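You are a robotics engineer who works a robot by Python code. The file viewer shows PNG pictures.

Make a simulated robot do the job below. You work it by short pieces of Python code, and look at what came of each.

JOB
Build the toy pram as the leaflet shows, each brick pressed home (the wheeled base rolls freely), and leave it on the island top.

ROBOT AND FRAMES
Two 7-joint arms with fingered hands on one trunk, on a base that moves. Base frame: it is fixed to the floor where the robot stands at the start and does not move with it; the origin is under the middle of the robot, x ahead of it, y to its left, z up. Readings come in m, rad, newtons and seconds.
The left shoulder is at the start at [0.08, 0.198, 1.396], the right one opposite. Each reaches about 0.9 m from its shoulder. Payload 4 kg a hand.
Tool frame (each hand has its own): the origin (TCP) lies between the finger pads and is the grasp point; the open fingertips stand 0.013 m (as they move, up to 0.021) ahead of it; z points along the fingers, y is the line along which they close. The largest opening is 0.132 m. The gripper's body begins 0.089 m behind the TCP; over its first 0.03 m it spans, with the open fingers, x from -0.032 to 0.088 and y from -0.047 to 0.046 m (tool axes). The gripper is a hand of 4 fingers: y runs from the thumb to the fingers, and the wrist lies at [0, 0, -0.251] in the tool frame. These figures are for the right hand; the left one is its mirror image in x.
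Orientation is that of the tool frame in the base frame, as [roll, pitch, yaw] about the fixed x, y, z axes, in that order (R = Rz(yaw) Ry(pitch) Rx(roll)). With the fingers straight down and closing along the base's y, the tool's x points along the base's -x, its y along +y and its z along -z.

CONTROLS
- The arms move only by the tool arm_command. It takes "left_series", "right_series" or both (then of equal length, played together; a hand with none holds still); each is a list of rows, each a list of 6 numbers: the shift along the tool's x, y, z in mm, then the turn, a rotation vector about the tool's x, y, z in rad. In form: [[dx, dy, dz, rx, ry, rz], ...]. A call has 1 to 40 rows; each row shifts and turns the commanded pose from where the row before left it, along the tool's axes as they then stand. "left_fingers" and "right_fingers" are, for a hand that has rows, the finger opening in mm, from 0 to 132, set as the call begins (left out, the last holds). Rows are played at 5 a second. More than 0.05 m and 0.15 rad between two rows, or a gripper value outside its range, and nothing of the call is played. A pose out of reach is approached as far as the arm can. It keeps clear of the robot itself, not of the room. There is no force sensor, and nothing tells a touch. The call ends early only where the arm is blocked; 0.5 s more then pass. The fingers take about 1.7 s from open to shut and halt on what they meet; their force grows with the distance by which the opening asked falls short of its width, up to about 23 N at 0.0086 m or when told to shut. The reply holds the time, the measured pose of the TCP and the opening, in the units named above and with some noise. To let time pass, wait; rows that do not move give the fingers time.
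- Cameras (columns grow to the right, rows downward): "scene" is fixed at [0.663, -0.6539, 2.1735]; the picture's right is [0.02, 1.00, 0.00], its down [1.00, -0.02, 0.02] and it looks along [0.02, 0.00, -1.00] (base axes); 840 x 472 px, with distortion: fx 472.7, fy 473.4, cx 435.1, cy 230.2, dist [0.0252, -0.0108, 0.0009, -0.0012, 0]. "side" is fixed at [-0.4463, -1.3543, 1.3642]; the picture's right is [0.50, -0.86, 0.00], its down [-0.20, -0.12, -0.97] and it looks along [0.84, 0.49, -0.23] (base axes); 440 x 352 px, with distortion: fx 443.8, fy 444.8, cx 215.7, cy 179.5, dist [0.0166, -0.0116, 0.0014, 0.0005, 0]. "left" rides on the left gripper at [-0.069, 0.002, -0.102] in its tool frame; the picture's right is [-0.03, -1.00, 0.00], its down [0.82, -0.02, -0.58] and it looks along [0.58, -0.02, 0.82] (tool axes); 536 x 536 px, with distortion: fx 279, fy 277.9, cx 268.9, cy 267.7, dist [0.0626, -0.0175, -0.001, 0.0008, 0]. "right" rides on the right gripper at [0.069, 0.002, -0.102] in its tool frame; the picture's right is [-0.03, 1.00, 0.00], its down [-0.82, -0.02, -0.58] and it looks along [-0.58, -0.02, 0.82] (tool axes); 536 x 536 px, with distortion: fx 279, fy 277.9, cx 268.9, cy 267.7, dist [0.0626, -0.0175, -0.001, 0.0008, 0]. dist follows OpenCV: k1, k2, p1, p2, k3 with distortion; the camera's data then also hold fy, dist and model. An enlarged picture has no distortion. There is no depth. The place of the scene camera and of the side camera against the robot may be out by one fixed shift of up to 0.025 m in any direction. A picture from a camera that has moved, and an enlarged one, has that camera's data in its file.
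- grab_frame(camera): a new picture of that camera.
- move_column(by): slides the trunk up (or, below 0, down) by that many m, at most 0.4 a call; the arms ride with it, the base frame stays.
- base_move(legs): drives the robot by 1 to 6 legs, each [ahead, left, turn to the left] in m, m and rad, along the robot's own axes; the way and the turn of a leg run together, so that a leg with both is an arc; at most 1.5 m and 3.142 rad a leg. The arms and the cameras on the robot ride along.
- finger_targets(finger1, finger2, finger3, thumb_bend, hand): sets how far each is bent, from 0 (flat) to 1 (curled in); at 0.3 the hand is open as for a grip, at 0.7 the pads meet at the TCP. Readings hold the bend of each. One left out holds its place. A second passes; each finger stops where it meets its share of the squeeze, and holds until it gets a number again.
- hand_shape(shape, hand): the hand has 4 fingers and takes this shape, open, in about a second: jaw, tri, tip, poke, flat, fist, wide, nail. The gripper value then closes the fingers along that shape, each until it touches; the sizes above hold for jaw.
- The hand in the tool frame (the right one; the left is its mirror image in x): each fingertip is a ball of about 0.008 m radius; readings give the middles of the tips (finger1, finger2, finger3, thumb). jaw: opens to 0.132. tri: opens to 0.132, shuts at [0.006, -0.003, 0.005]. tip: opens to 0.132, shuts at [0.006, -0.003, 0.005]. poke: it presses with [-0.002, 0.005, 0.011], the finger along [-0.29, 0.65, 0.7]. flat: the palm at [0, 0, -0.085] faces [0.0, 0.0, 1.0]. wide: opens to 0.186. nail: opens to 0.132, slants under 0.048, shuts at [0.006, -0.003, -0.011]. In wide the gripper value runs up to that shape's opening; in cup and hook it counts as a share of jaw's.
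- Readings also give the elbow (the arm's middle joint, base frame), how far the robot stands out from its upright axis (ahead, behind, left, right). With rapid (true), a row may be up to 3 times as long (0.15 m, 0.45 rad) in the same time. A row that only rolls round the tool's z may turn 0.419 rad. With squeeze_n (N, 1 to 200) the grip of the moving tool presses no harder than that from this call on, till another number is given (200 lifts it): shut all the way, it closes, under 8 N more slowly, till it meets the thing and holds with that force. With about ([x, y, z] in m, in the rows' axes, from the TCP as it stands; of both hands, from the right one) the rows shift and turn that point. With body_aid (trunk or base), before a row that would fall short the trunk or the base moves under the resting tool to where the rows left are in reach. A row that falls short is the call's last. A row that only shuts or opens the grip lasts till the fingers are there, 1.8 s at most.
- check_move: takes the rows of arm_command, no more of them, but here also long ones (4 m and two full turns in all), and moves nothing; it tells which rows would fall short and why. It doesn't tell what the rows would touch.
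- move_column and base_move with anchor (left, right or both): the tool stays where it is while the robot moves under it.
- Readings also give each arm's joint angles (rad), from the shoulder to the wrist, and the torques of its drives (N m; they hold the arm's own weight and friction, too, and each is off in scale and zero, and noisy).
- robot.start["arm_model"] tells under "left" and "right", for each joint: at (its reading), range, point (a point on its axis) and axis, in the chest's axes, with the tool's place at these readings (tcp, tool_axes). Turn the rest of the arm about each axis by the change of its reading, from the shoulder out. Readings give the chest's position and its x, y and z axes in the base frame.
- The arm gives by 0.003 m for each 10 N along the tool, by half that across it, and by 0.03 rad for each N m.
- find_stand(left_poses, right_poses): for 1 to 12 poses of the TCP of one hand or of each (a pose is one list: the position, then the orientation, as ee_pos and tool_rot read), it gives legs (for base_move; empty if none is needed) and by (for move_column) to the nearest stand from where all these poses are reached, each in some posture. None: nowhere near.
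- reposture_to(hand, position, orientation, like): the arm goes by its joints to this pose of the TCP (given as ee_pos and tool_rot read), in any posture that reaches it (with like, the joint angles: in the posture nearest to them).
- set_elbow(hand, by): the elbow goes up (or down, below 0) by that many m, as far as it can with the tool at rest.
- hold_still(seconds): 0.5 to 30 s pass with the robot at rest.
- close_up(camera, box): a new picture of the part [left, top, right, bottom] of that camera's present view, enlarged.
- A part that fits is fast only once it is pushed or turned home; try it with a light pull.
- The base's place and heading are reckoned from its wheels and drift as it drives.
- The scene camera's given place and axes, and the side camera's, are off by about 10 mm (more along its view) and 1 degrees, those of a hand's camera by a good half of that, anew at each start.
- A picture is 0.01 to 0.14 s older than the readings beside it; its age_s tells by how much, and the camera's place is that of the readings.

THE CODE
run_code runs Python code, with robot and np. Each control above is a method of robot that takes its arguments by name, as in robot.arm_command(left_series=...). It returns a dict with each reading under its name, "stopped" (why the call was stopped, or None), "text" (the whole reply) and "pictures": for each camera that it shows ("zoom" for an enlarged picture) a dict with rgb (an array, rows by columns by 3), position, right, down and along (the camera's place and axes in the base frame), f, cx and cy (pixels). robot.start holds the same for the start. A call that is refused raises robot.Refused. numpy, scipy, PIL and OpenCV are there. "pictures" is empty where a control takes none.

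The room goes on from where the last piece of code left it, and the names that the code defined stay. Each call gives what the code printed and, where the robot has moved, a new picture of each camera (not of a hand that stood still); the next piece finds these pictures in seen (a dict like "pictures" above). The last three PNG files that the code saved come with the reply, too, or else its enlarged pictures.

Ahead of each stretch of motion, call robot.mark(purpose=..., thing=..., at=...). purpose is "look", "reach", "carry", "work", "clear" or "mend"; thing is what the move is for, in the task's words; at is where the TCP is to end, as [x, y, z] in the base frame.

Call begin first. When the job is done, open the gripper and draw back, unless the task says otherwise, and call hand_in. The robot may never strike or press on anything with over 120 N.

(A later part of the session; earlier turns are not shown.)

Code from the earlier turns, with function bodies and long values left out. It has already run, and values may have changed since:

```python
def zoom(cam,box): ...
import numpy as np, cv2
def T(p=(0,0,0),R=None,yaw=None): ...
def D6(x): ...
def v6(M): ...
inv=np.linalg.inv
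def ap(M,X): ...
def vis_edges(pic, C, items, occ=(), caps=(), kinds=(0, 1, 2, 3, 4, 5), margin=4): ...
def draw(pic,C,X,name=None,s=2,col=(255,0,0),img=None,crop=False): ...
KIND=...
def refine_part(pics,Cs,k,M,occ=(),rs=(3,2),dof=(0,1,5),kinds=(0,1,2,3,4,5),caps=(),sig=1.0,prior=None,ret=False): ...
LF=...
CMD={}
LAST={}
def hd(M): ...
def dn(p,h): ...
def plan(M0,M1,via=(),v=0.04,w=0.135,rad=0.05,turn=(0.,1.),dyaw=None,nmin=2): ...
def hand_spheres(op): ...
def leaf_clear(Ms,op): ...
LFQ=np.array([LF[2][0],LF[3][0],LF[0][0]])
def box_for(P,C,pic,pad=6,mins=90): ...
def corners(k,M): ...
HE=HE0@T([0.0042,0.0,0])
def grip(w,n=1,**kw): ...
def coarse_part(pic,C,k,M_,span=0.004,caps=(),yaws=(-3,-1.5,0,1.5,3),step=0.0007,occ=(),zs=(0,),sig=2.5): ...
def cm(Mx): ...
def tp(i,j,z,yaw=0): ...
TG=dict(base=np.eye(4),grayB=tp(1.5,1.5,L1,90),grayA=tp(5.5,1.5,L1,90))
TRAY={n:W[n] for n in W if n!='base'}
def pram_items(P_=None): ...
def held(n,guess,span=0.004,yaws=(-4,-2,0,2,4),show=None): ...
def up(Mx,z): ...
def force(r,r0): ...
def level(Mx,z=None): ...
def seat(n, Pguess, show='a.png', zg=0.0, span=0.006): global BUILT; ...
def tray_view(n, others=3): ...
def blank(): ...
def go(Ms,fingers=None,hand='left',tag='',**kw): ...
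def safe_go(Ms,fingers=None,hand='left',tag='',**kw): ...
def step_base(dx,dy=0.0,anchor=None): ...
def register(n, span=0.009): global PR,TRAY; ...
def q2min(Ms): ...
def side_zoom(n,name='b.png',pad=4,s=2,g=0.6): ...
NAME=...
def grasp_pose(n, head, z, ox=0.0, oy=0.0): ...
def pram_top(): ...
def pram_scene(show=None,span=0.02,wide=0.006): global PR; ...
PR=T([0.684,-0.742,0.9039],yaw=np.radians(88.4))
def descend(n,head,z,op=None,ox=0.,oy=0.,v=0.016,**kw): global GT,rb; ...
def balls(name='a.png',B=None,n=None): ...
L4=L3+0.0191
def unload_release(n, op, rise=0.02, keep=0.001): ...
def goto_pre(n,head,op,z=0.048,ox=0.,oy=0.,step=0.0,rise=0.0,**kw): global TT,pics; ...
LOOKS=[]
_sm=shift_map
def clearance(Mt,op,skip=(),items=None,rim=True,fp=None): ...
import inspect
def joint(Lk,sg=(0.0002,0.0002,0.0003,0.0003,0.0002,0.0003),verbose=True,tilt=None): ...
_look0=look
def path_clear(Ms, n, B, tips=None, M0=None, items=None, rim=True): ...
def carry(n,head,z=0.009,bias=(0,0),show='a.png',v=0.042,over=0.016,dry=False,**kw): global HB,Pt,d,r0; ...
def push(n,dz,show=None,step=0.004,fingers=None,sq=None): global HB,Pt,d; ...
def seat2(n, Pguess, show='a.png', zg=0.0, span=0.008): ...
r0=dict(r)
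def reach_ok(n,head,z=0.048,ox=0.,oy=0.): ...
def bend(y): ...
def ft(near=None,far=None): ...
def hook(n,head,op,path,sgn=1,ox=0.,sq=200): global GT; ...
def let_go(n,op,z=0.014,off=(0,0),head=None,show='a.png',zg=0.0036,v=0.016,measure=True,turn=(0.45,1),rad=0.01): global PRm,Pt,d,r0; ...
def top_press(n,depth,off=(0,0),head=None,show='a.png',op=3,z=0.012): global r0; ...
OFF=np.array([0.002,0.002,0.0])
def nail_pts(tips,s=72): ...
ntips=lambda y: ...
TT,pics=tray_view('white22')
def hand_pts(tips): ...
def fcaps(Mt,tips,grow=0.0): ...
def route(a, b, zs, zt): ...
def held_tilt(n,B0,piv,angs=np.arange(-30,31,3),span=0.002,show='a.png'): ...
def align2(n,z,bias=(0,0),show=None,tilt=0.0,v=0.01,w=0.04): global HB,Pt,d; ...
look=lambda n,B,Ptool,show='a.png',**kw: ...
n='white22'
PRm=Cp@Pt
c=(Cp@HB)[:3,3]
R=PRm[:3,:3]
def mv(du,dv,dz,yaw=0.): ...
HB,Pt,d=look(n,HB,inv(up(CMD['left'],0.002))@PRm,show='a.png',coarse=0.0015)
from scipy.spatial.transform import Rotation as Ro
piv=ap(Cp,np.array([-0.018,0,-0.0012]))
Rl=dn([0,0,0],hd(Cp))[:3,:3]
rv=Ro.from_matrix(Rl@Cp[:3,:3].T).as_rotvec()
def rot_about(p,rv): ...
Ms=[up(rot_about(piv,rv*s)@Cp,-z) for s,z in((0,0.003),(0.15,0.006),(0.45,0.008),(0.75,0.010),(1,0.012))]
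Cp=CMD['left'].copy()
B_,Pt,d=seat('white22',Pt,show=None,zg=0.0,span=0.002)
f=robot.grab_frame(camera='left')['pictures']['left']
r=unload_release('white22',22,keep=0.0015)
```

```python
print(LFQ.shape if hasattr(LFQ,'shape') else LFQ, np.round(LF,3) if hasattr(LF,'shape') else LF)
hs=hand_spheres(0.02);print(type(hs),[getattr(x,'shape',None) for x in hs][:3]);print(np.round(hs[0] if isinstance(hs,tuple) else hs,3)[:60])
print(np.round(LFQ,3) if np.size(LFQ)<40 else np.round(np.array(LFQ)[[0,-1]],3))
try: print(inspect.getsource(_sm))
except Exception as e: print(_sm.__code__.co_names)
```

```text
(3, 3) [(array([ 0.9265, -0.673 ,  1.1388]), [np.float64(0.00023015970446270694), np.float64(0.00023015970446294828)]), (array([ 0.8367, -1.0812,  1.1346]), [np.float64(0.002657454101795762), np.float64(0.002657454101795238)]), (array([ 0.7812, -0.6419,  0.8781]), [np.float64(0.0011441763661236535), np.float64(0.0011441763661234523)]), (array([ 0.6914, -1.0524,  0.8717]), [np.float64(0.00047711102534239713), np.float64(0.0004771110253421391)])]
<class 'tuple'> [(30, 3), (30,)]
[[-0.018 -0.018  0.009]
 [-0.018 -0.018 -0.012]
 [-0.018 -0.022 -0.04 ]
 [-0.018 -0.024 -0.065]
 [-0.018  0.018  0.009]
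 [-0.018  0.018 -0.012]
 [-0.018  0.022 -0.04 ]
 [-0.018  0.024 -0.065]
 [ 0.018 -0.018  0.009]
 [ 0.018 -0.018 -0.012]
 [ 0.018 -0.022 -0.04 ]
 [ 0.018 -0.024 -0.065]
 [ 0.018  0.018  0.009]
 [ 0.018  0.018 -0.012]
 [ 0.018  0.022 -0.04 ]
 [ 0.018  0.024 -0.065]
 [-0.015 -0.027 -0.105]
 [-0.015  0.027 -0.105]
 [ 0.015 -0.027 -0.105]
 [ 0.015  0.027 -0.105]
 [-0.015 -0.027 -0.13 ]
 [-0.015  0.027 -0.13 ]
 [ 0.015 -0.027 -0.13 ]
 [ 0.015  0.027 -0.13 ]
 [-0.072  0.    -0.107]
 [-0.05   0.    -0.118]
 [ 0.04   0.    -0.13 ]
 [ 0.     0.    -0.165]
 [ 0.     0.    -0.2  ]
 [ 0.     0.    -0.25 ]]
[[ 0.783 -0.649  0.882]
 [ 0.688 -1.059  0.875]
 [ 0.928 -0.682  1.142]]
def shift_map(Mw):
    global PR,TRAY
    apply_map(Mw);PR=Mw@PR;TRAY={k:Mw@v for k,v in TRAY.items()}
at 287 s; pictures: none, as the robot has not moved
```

```python
def nail_pts(tips,s=70):
    S=[];s=np.radians(s)
    for t in np.array(tips):
        sy=np.sign(t[1]);c=np.array(t);u=np.array([0,sy*np.sin(s),-np.cos(s)]);b=np.array([0,sy*np.cos(s),np.sin(s)]);j=c+u*0.0195
        S+=[(c+u*x,0.008) for x in(0,.005,.01,.015)]+[(j+[dx,0,0],0.0098) for dx in(-.001,.001)]+[(j+np.array([0,sy*.0166,-.0278])*x,0.0095) for x in(.3,.6)]+[(j+[0,sy*.0166,-.0278],0.0115)]
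        S+=[(c+b*0.0076-u*x+[dx,0,0],0.0008) for x in(0.0068,0.003,-0.001,-0.006,-0.012) for dx in(-.005,0,.005)]
    return np.array([s[0] for s in S]),np.array([s[1] for s in S]),None
ntips=lambda y:[[-0.018,y,-0.011],[0.018,y,-0.011],[0.018,-y,-0.011],[-0.018,-y,-0.011]]
_hs=hand_spheres;NAIL=True
def hand_spheres(op):
    S,R=_hs(op)
    if NAIL:
        y=max(op,0.016)/2+0.008;S=np.vstack([S]+[[[sx*0.018,sy*(y+dy),z]] for sx in(-1,1) for sy in(-1,1) for dy,z in((0.018,-0.018),(0.035,-0.046))]);R=np.r_[R,[0.012]*8]
    return S,R
for n_,head,ox in(('blue3a',130,0),('blue3a',130,-0.022),('blue3a',130,0.022),('blue3b',190,0),('blue3b',190,-0.022),('blue3b',190,0.022),('blue2',2,-0.018)):
    G_=grasp_pose(n_,head,0.0164,ox);print(n_,head,ox,clearance(G_,0,[n_],fp=nail_pts(ntips(0.0165))),round(leaf_clear([G_],0.017),3),reach_ok(n_,head,ox=ox)[:2],reach_ok(n_,head,ox=ox)[3][:22])
TG['blue3a']=tp(1,0,L4,0);TG['blue3b']=tp(1,3,L4,0)
assert min(clearance(grasp_pose('blue3a',130,0.0164),0,['blue3a'],fp=nail_pts(ntips(0.0165))).values(),default=9)>2
pram_scene.__globals__['PR'][:2,3]=(CMD['left']@Pt)[:2,3]-OFF[:2]
r=goto_pre('blue3a',130,17,z=0.045,rise=1)
```

```text
blue3a 130 0 {} 0.395 (18, np.float64(-0.48)) every row is in reach

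blue3a 130 -0.022 {'blackarch': 0.8} 0.376 (18, np.float64(-0.45)) every row is in reach

blue3a 130 0.022 {} 0.415 (18, np.float64(-0.52)) every row is in reach

blue3b 190 0 {} 0.391 (19, np.float64(-0.1)) every row is in reach

blue3b 190 -0.022 {} 0.4 (19, np.float64(-0.07)) every row is in reach

blue3b 190 0.022 {} 0.383 (19, np.float64(-0.13)) every row is in reach

blue2 2 -0.018 {} 0.016 (14, np.float64(-0.11)) every row is in reach

rows 20 leaflet 0.07 q2 -0.47 heading 130.5
pre blue3a rows 20 t 291.2 err [-5.4 -2.6  1.9] open 15.6 
tray view ['blue3a', 'slope'] score 0.64 fit 0.57 true-cmd [-2.7 -1.2  0.1] [-4.1  0.2 -2.3] part moved [-0.  -0.   0.6]
at 291 s; pictures: scene, left, side, n.png
```

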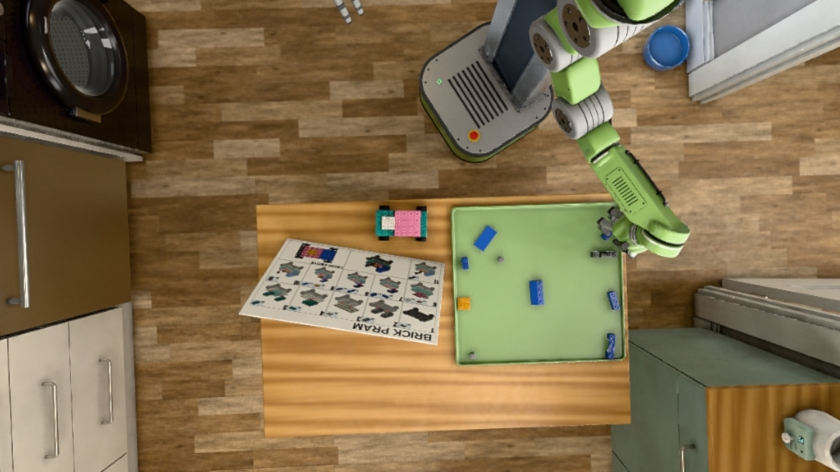

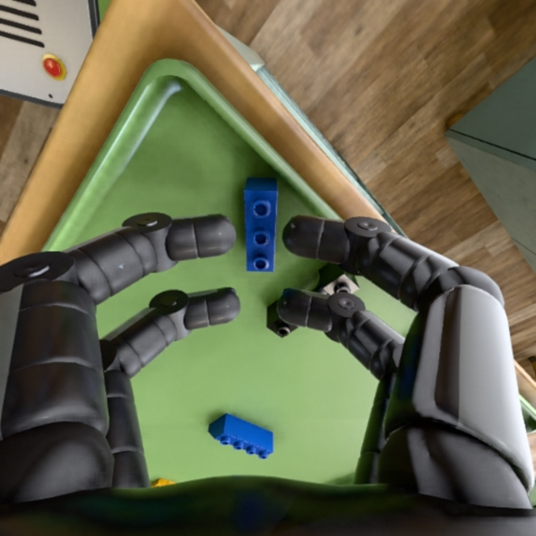

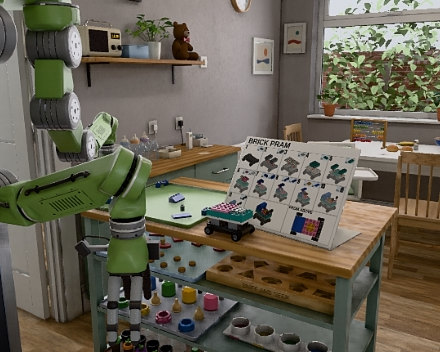

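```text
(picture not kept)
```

```python
def npick(n,head,z,ox=0.,oy=0.,sq=12,op=None,tol=0.0008,show='a.png',close=0):
    global HB
    rp=dict(LAST);r=descend(n,head,z,op,ox,oy,v=0.014)
    HB,p=held(n,inv(GT)@TRAY[n],span=0.003);print(' F',force(r,rp),r['left_fingertips'])
    dz=z-HB[2,3]
    if abs(dz)>tol: r=go([up(CMD['left'],dz)],tag='height')
    r=grip(close,squeeze_n=sq);print(' F',force(r,rp),r['left_fingertips'])
    g=HB.copy();g[2,3]=z if abs(dz)>tol else g[2,3];HB,p=held(n,g,span=0.003);print(' up',np.round(HB[:3,2],3))
    if show: balls(show,HB,n)
    return r
r=npick('blue3a',130,0.0160)
```

```text
down rows 5 t 292.5 err [-3.4 -1.5  1.5] open 15.6 
held blue3a score 0.63 fit 0.46 N 231 pos [-0.2  0.9 16.5] vs guess [ 0.2  0.9 -0.5  4.8  1.1 -0.7]
 F 0.4 [[-0.0175, 0.0174, -0.0116], [0.0182, 0.016, -0.0113], [0.0176, -0.016, -0.0104], [-0.0187, -0.0171, -0.0099]]
grip 0 rows 1 t 294.0 err [-3.6 -1.6  1. ] open 9.6 
 F 0.9 [[-0.0176, 0.0131, -0.0105], [0.018, 0.0132, -0.0107], [0.0179, -0.0128, -0.0108], [-0.0183, -0.0129, -0.011]]
held blue3a score 0.61 fit 0.46 N 184 pos [ 0.1  0.1 16. ] vs guess [-0.2 -0.8  0.5 -2.2  6.3  5.1]
 up [-0.007 -0.003 -1.   ]
at 294 s; pictures: scene, left, side, a.png
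```

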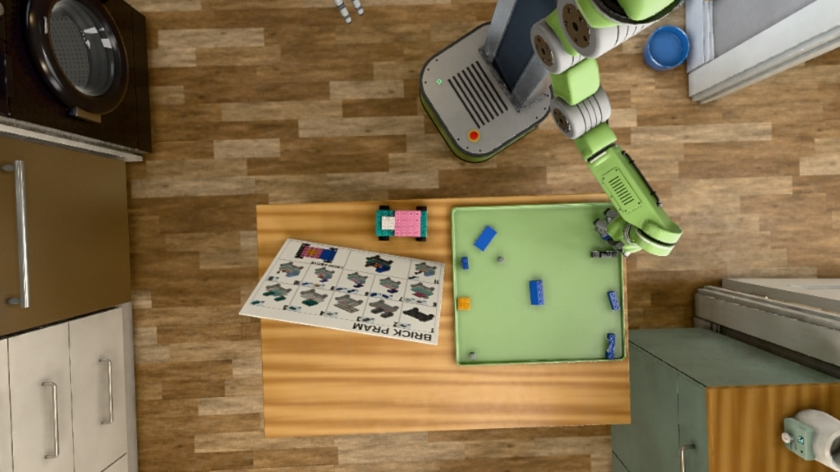

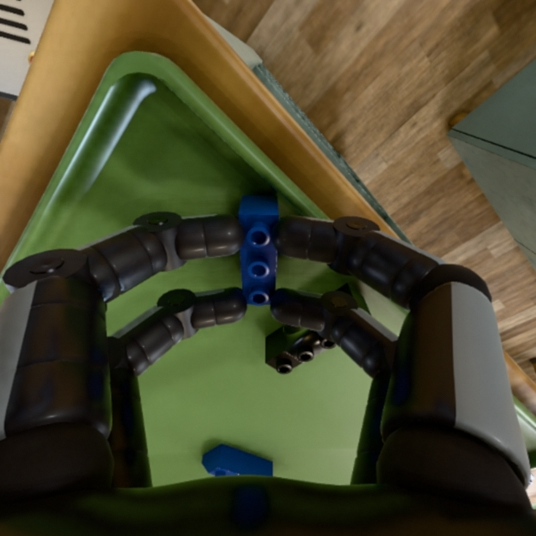

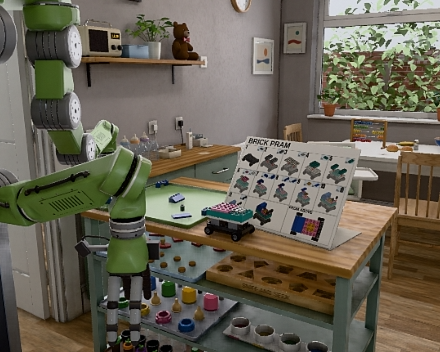

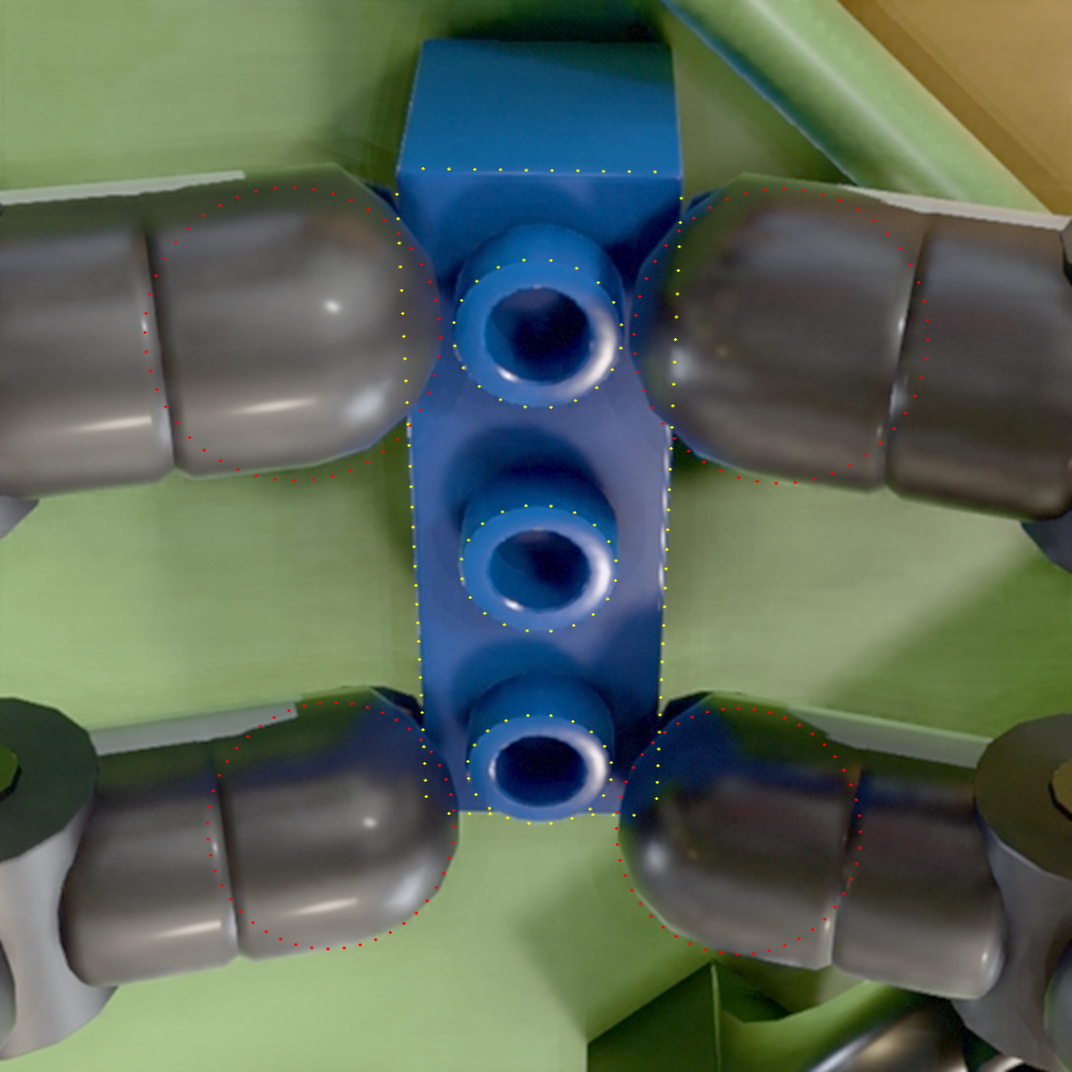

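```python
def offs(n,B,P_):
    dd=v6(inv(P_)@B@inv(TG[n])@T(TG[n][:3,3]));dd[:3]=P_[:3,:3].T@(B[:3,3]-(P_@TG[n])[:3,3]);return dd
def look(n,B,Ptool,show='a.png',**kw):
    B,Pt,d=_look0(n,B,Ptool,show=show,**kw);B2,P2,d2=joint(LOOKS[-1],verbose=False)
    print('   JOINT mm',np.round(d2[:3]*1000,2),'mrad',np.round(d2[3:]*1000,1))
    if np.abs(d2-d)[:3].max()<0.0016: B=B@D6(0.5*v6(inv(B)@B2));Pt=Pt@D6(0.5*v6(inv(Pt)@P2))
    return B,Pt,offs(n,B,Pt)
r=carry('blue3a',87,z=0.011,bias=(-0.003,-0.003));print(np.round(d*1000,2))
```

```text
scene pram: score 0.63 fit 0.27/2454 [ 0.6679 -0.7521  0.9021] 85.3
rows 17 leaflet 0.062 q2 -0.43 heading 85.0
 gaps [(16, {'pink': 5.7, 'white22': 5.7})]
hover blue3a rows 17 t 298.6 err [-2.3 -2.6  3.8] open 9.3 
held blue3a score 0.58 fit 0.40 N 194 pos [-0. -0. 16.] vs guess [ 0.1 -0.2  0.1  8.3  1.7 -3.9]
pram 0.72 fit 0.35/1265 sd [0.12 0.16 0.08] | OFF mm [-2.63 -3.35 11.9 ] mrad [10.9  9.8 -0.1]
   JOINT mm [-2.27 -3.38 12.59] mrad [ 9.2  7.  -0.3]
 true-cmd [-1.7 -1.6  0.9]
[-2.45 -3.36 12.24 10.07  8.37 -0.25]
at 299 s; pictures: scene, left, side, a.png
```

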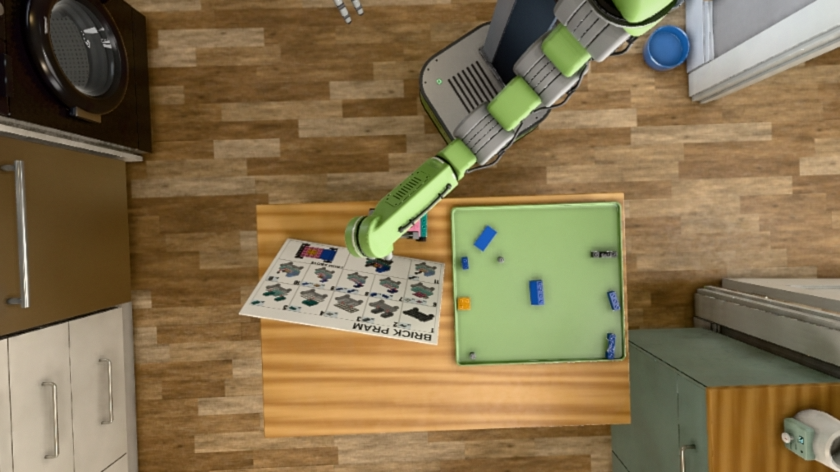

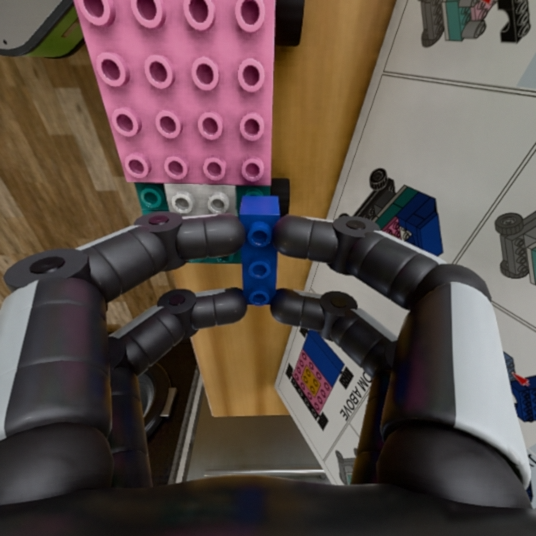

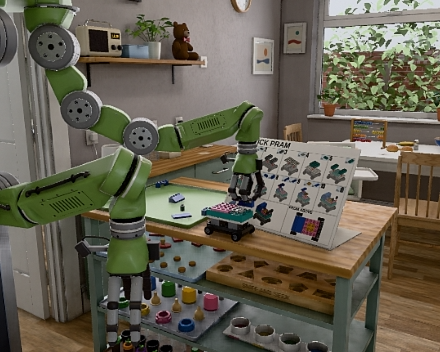

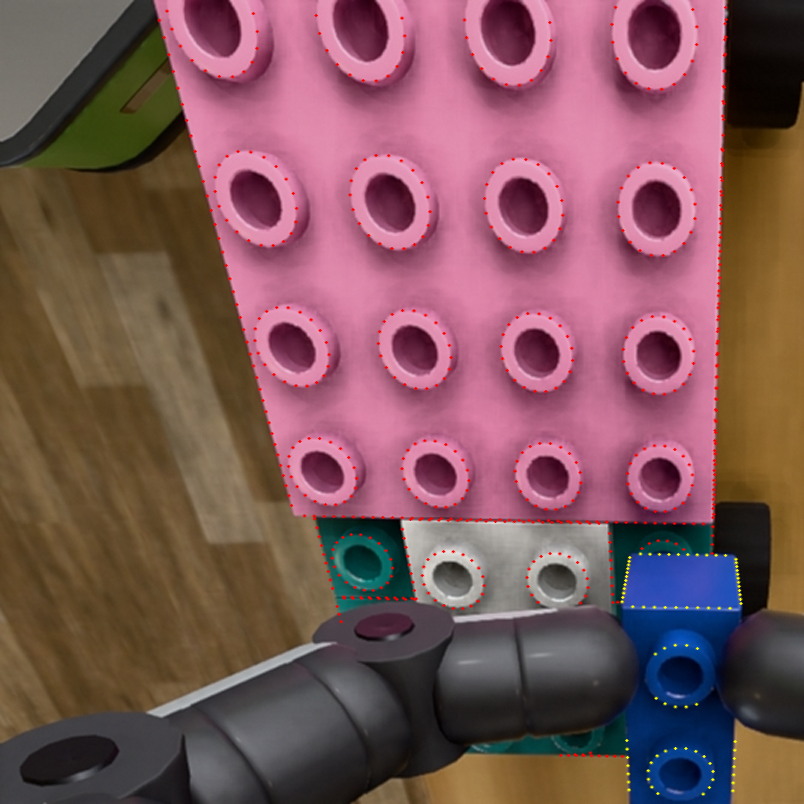

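```python
r=align2('blue3a',0.0056,bias=(-0.0011,-0.0010),tilt=0.7);print(np.round(d*1000,2))
```

```text
align rows 2 t 299.4 err [-2.2 -1.4  3. ] open 9.3 
held blue3a score 0.59 fit 0.32 N 190 pos [ 0.  0. 16.] vs guess [-0.2  0.  -0.3  1.2  2.  -1.5]
pram 0.70 fit 0.27/1194 sd [0.09 0.16 0.08] | OFF mm [-1.19 -1.57  5.62] mrad [ 1.1 -0.8 -1.1]
   JOINT mm [-0.84 -1.56  6.05] mrad [ 1.6 -4.8 -1.4]
[-1.02 -1.56  5.84  1.38 -2.78 -1.25]
at 299 s; pictures: scene, left, side, n.png
```

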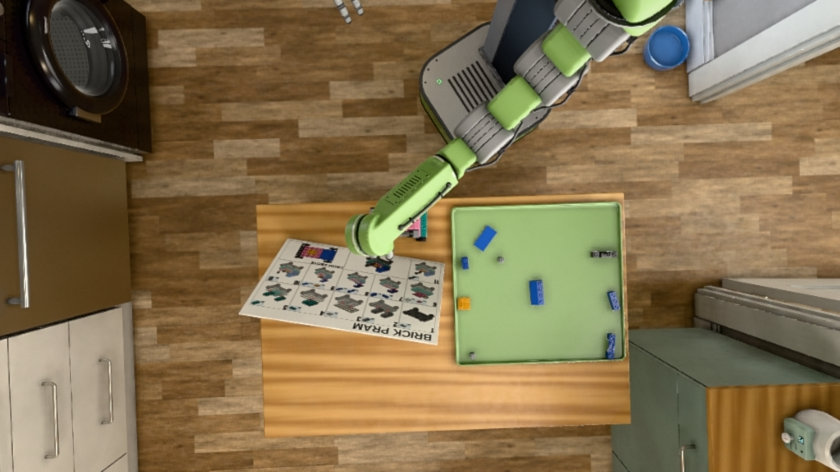

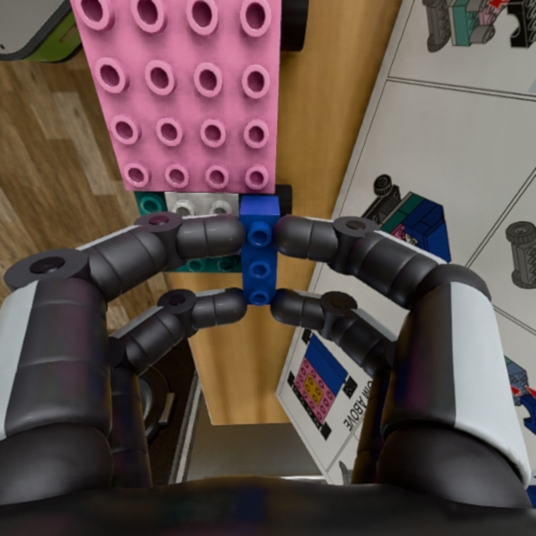

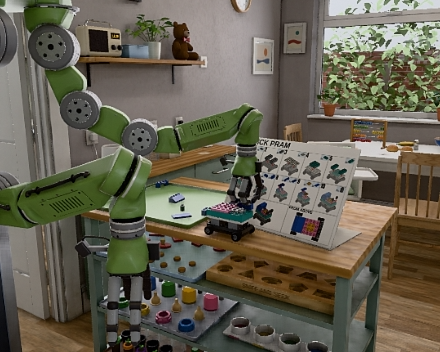

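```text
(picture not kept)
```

```python
def drop(n,bias=(0,0),z=0.0015,show=None,gain=1.0):
    global HB,Pt,d,PRm
    Cp=CMD['left'].copy();PRm=Cp@Pt;sh=PRm[:3,:3]@np.r_[np.array(bias)-gain*d[:2],0];z0=d[2];c=(Cp@HB)[:3,3];yaw=0 if KIND[n][0]=='round' else -d[5]
    zs=[max(z0-0.0007,0.0052)-z0]+([0.005-z0] if np.linalg.norm(sh)>0.0008 else [])+[0.004-z0,z-z0]
    r=go([T(c+sh+[0,0,x],yaw=yaw)@T(-c)@Cp for x in zs],tag='set down')
    HB,Pt,d=look(n,HB,inv(up(CMD['left'],0.0035-z))@PRm,show=show,coarse=0.0015);print(' F',force(r,r0),np.round(d*1000,2))
    if not show: blank()
    return r
r=drop('blue3a',bias=(0.0001,0.0001))
```

```text
set down rows 4 t 300.4 err [-0.8 -2.6  6.5] open 9.3 
held blue3a score 0.62 fit 0.38 N 191 pos [ 1.1  0.1 16.8] vs guess [-1.3  0.1 -1.1  0.8 23.6 -1.8]
pram 0.68 fit 0.29/1193 sd [0.08 0.16 0.07] | OFF mm [-1.51  0.11  2.09] mrad [ 0.1 21.8 -0.9]
   JOINT mm [-1.52 -0.02  2.09] mrad [-6.  20.2 -0.6]
 F 3.1 [-1.51  0.04  2.09 -2.99 21.02 -0.78]
at 300 s; pictures: scene, side, n.png
```

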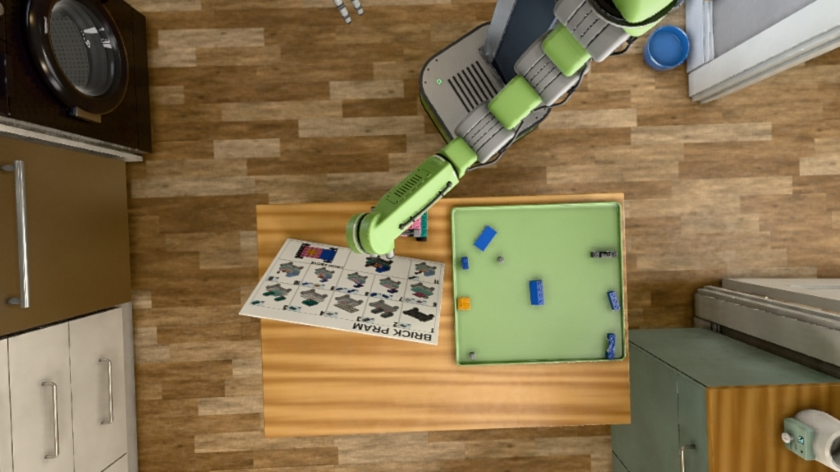

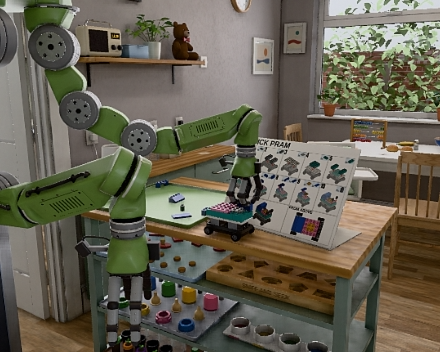

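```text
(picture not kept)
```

```python
HOCC=()
def held(n,guess,span=0.004,yaws=(-4,-2,0,2,4),show=None):
    f=robot.grab_frame(camera='left')['pictures']['left'];p=zoom('left',box_for(corners(KIND[n],guess),HE,f,pad=14));caps=fcaps(np.eye(4),LAST['left_fingertips'],-0.001)
    s_,B=coarse_part(p,HE,KIND[n],guess,span,caps,yaws,occ=HOCC,zs=(-0.002,-0.001,0,0.001,0.002) if span>0.002 else(-0.001,0,0.001))
    B,e,N=refine_part([p],[HE],KIND[n],B,HOCC,rs=(8,5,4,3,2),dof=range(6) if KIND[n][0]!='round' else range(5),caps=caps)
    print('held',n,'score %.2f fit %.2f N %d'%(s_,e,N),'pos',np.round(B[:3,3]*1000,1),'vs guess',np.round(v6(inv(guess)@B)*1000,1))
    if show:
        X,Tn,K=vis_edges(p,HE,[(KIND[n],B)],HOCC,caps=caps);draw(p,HE,X,show,1.5)
    return B,p
def look(n,B,Ptool,show='a.png',**kw):
    global HOCC
    HOCC=pram_items(Ptool@T([0,0,0.0008]))
    try: B,Pt,d=_look0(n,B,Ptool,show=show,**kw)
    finally: HOCC=()
    B2,P2,d2=joint(LOOKS[-1],verbose=False)
    print('   JOINT mm',np.round(d2[:3]*1000,2),'mrad',np.round(d2[3:]*1000,1))
    if np.abs(d2-d)[:3].max()<0.0016: B=B@D6(0.5*v6(inv(B)@B2));Pt=Pt@D6(0.5*v6(inv(Pt)@P2))
    return B,Pt,offs(n,B,Pt)
HB,Pt,d=look('blue3a',LOOKS[-2]['B'],Pt,show='a.png',coarse=0.001);print(np.round(d*1000,2));side_zoom('blue3a',s=2.5)
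```

```text
held blue3a score 0.63 fit 0.34 N 181 pos [ 0.4 -0.1 16.3] vs guess [-0.4 -0.1 -0.3 -4.9  8.2 -1.6]
pram 0.69 fit 0.27/1201 sd [0.08 0.16 0.07] | OFF mm [-0.81 -0.02  2.63] mrad [-5.7  8.2 -0.7]
   JOINT mm [0.65 0.02 4.03] mrad [ -3.2 -13.1  -0.9]
[-0.08 -0.    3.33 -4.46 -2.44 -0.8 ]
at 300 s; pictures: a.png, b.png
```

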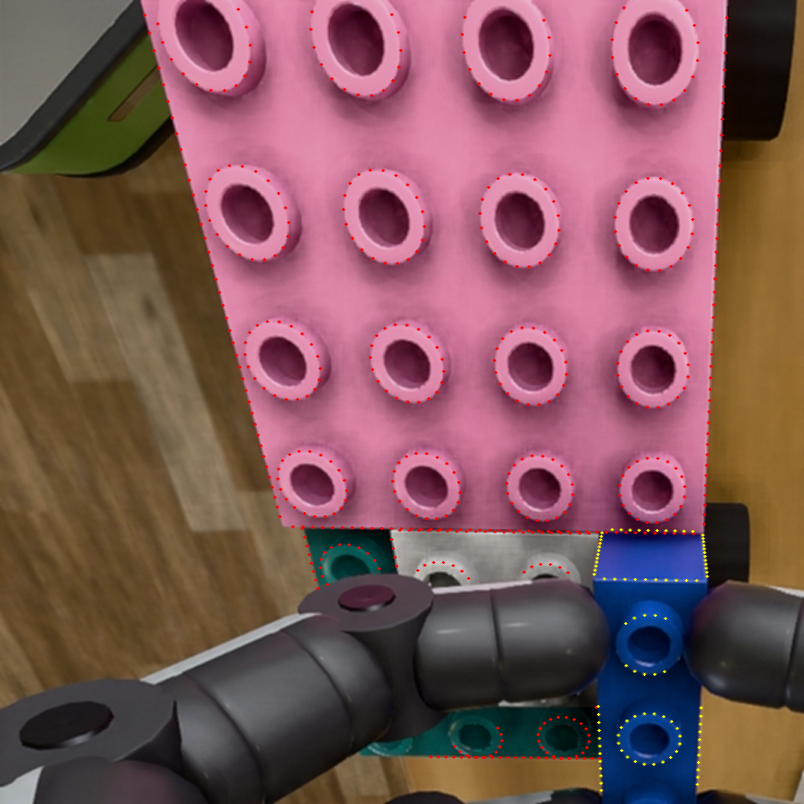

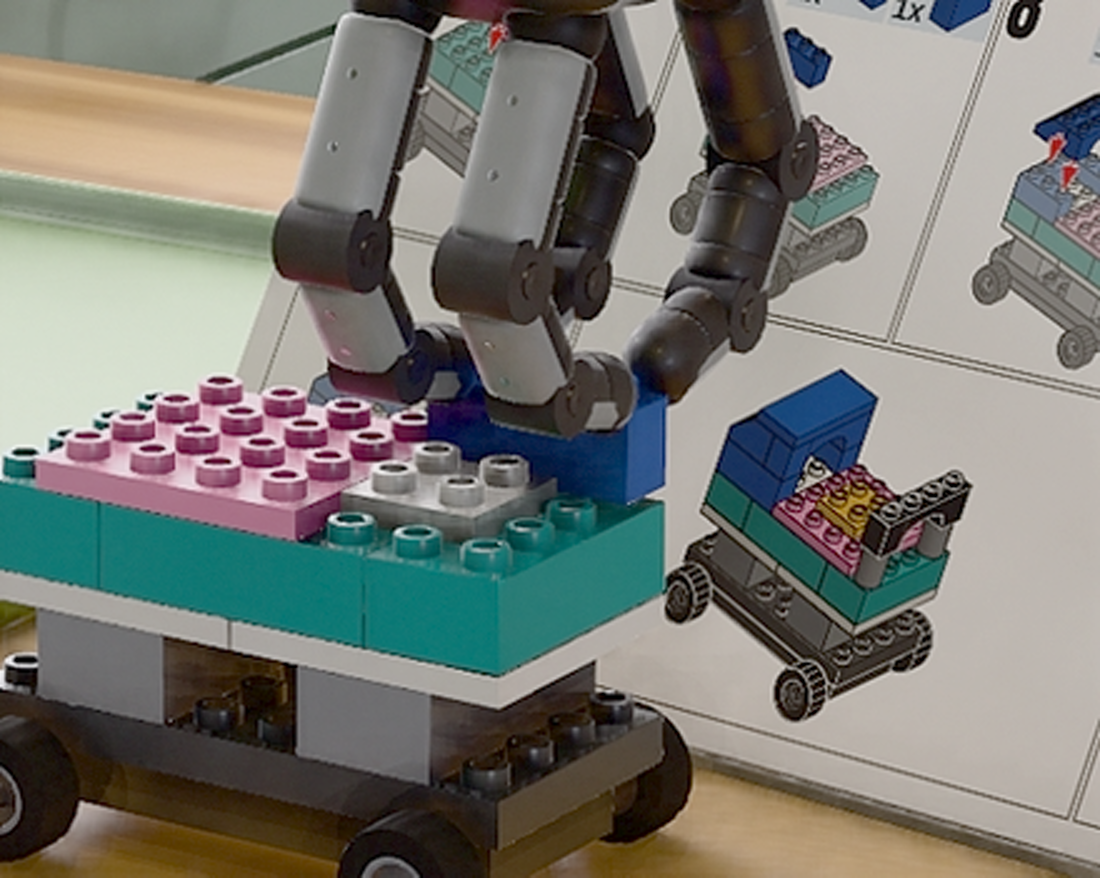

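```python
r=push('blue3a',0.0105,show='a.png',fingers=0,sq=20,step=0.0035);print(np.round(d*1000,2));side_zoom('blue3a',s=2.5)
```

```text
push rows 3 t 301.4 err [-0.9 -4.1 12.5] open 9.5 
 F 15.6 [[-0.0176, 0.0131, -0.0105], [0.018, 0.0132, -0.0107], [0.0179, -0.0128, -0.0108], [-0.0185, -0.0119, -0.0116]]
held blue3a score 0.60 fit 0.40 N 170 pos [ 0.6  0.1 15.9] vs guess [-0.9  0.2 -0.4  5.5 17.9  0.6]
pram 0.67 fit 0.29/1205 sd [0.08 0.15 0.07] | OFF mm [-1.07 -0.08 -0.91] mrad [-4.3 19.  -1.2]
   JOINT mm [ 0.31 -0.02  0.37] mrad [-1.7 -1.5 -1.8]
 give/roll [ 0.6  0.7 -7.9  7.6 -4.3  0.2]
[-0.38 -0.05 -0.27 -2.99  8.76 -1.5 ]
at 302 s; pictures: scene, left, side, a.png, b.png
```

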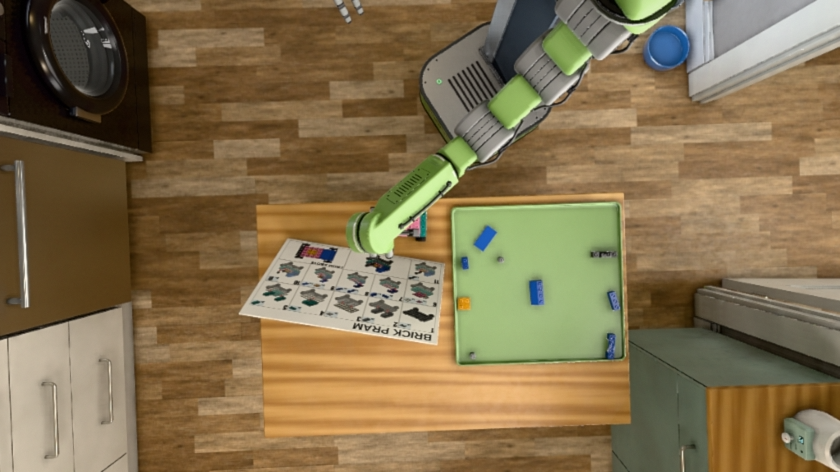

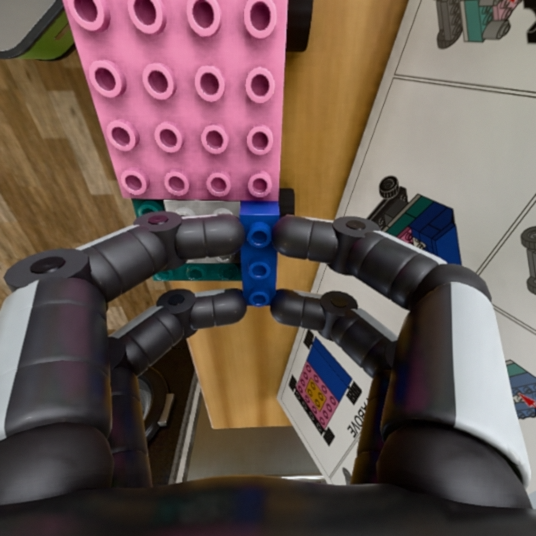

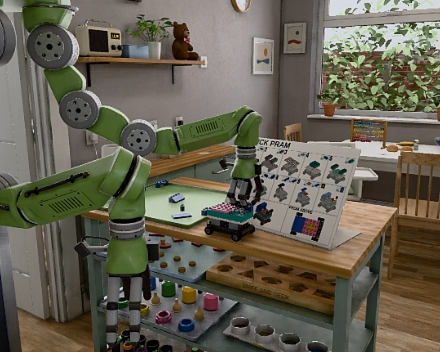

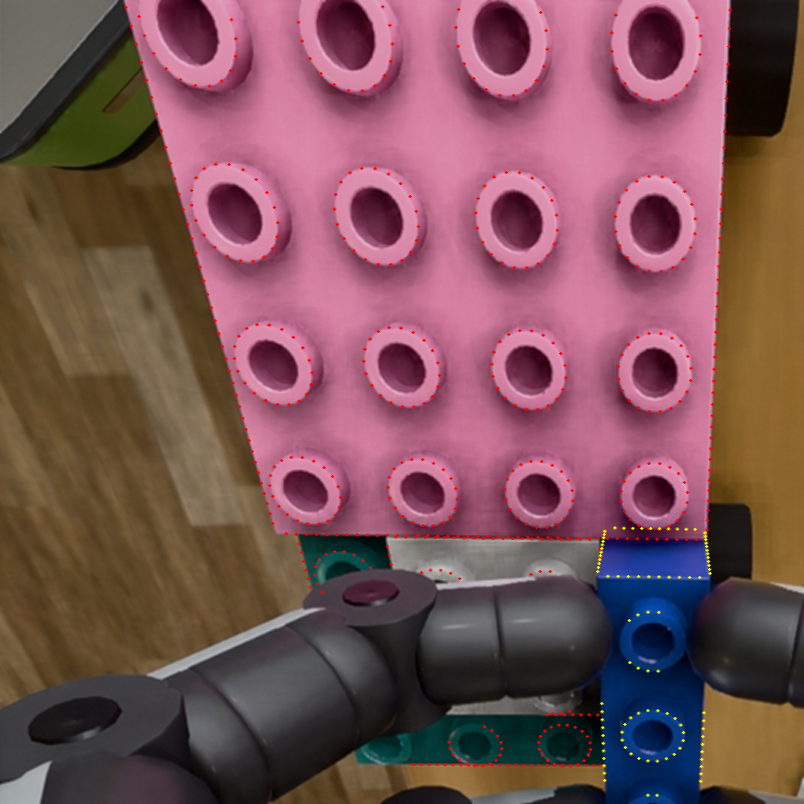

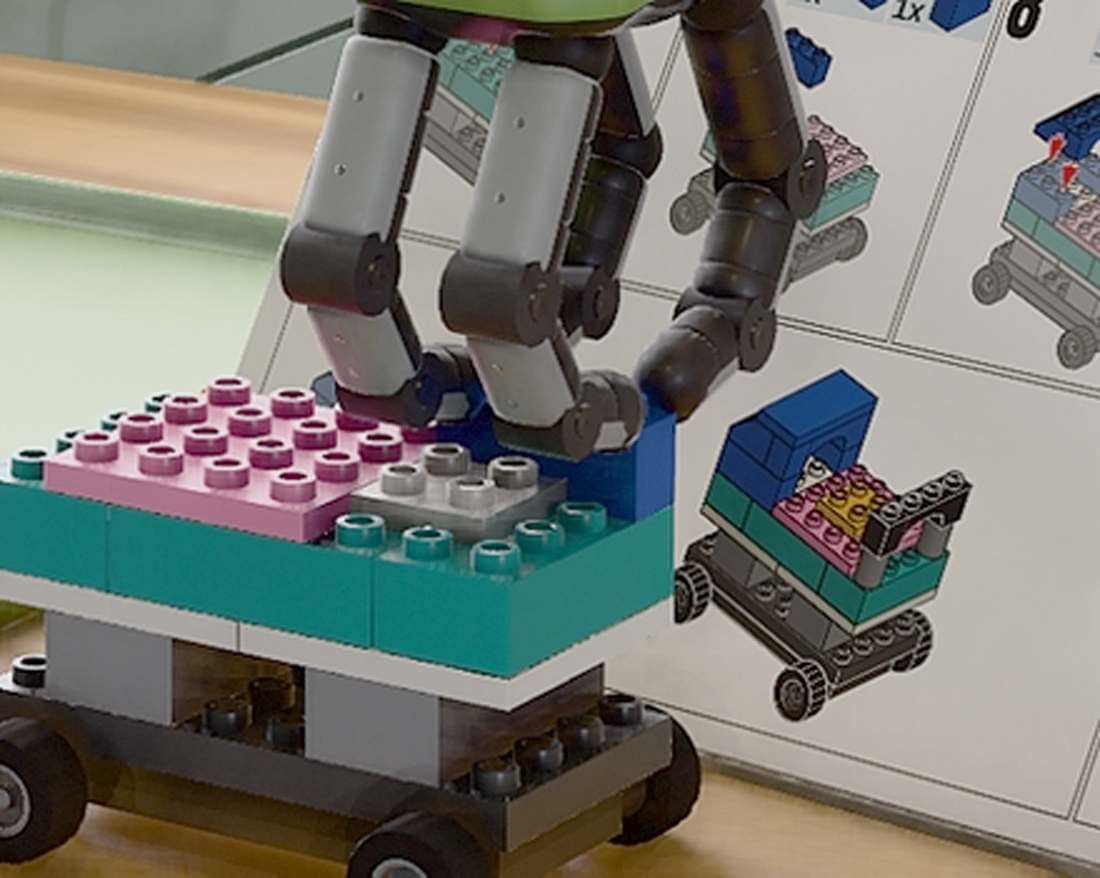

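```python
def goto_pre(n,head,op,z=0.048,ox=0.,oy=0.,step=0.0,rise=0.0,dry=False,dyaw=None,extra=None,turn=(0.1,0.92),**kw):
    global TT,pics
    pre=T([-step,0,0])@cm(grasp_pose(n,head,z,ox,oy));P0=[up(CMD['left'],x) for x in ([0.006,0.018] if rise else [])];M0=P0[-1] if P0 else CMD['left'];a=M0[:3,3];b=pre[:3,3]
    via=route(a,b,max(a[2]+0.012,pram_top()+(0.022 if NAIL else 0.04)),max(b[2]+0.014,0.945)) if a[1]<-0.62 and a[0]<0.76 else [[b[0],b[1],b[2]+0.005]]
    if extra: via=extra(via)
    Ms=P0+plan(M0,pre,via,rad=0.06,turn=turn,dyaw=dyaw);lc=leaf_clear(Ms,max(LAST['left_opening'],(op or 0)/1000));q2=q2min(Ms);print('rows',len(Ms),'leaflet',round(lc,3),'q2',q2,'heading',round(np.degrees(hd(pre)),1))
    pc=[x for x in path_clear(Ms,None,None) if x[0]>=len(P0)];print(' gaps',pc)
    if dry: return Ms
    assert lc>0.010 and q2>-0.64 and all(v>2 for i,w in pc for v in w.values())
    robot.mark(purpose='reach',thing=NAME[n],at=[float(v) for v in up(pre,0.016-z)[:3,3]+[step,0,0]])
    r=safe_go(Ms,fingers=op,tag='pre '+n,squeeze_n=200,**kw)
    if step: r=step_base(step);TT,pics=register(n)
    else: TT,pics=tray_view(n)
    return r
def done(n,op):
    global PR
    r=unload_release(n,op);PR=level(T(-OFF)@PRm,PR[2,3]);print(r['left_fingertips']);return r
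r=done('blue3a',17)
r=goto_pre('blue2',2,17,z=0.045,ox=-0.019,rise=1)
```

```text
unload rows 1 t 302.4 err [-1.7 -2.8  5.6] open 9.2 
open rows 1 t 303.8 err [-1.  -2.   3.6] open 16.6 
[[-0.0181, 0.0157, -0.0111], [0.0181, 0.0163, -0.0116], [0.0184, -0.0159, -0.0112], [-0.0187, -0.016, -0.0103]]
rows 16 leaflet 0.027 q2 -0.07 heading 2.1
 gaps []
pre blue2 rows 16 t 308.2 err [-2.1 -2.3  3.6] open 16.8 
tray view ['blue2', 'round1'] score 0.73 fit 0.78 true-cmd [-0.5 -1.2  1. ] [ 8.2 -2.7 -4.5] part moved [ 0.   0.  -6.3]
at 308 s; pictures: scene, left, side, n.png
```

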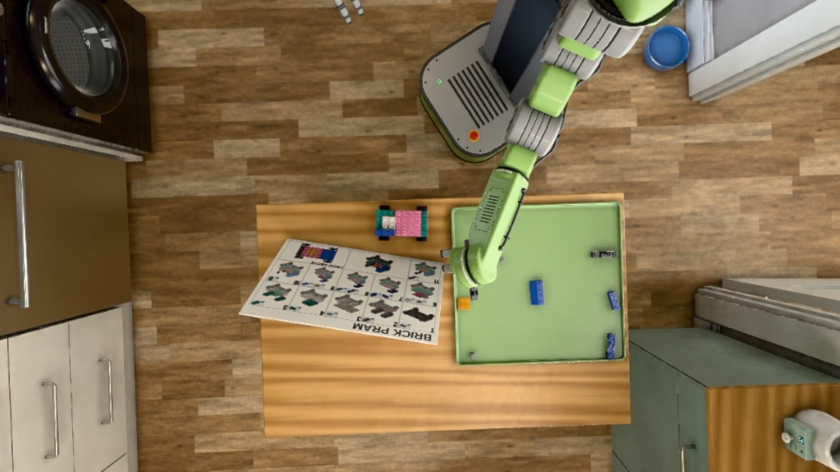

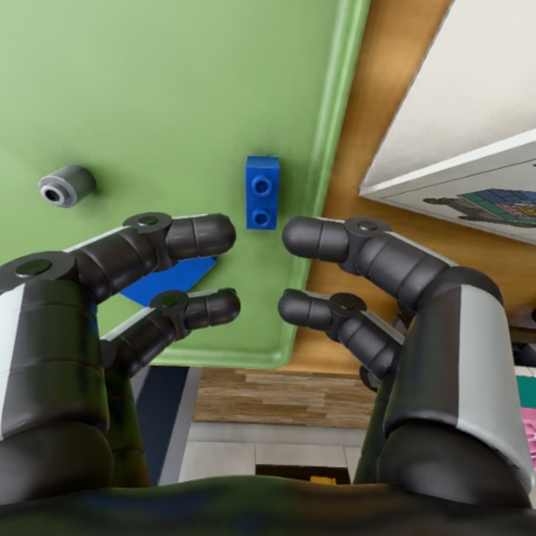

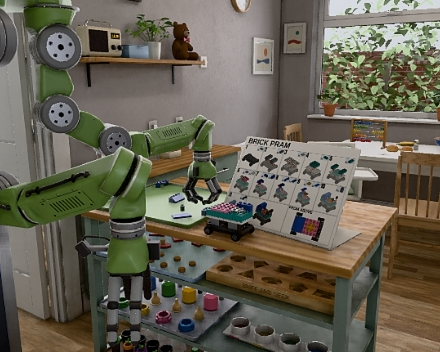

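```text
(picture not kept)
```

```python
r=npick('blue2',2,0.0160,ox=-0.019,sq=12)
```

```text
down rows 5 t 309.6 err [-1.5 -2.7  1.9] open 16.8 
held blue2 score 0.72 fit 0.40 N 186 pos [-17.8   0.2  16.9] vs guess [ -1.2   0.2  -0.9 -11.8   6.5  -1.1]
 F 1.0 [[-0.018, 0.017, -0.0105], [0.0181, 0.0163, -0.0116], [0.0184, -0.0159, -0.0112], [-0.0179, -0.0177, -0.0117]]
height rows 1 t 309.9 err [-0.7 -2.4  2.5] open 16.8 
grip 0 rows 1 t 311.0 err [-0.7 -2.3  2.5] open 5.7 
 F 1.6 [[-0.0177, 0.0129, -0.0106], [0.0179, 0.0058, -0.0101], [0.0181, -0.0078, -0.0098], [-0.0178, -0.0137, -0.0105]]
held blue2 score 0.67 fit 0.43 N 159 pos [-18.   -0.3  15.7] vs guess [ 0.2 -0.4  0.3  0.5  0.6  0.2]
 up [-0.007  0.011 -1.   ]
at 311 s; pictures: scene, left, side, a.png
```

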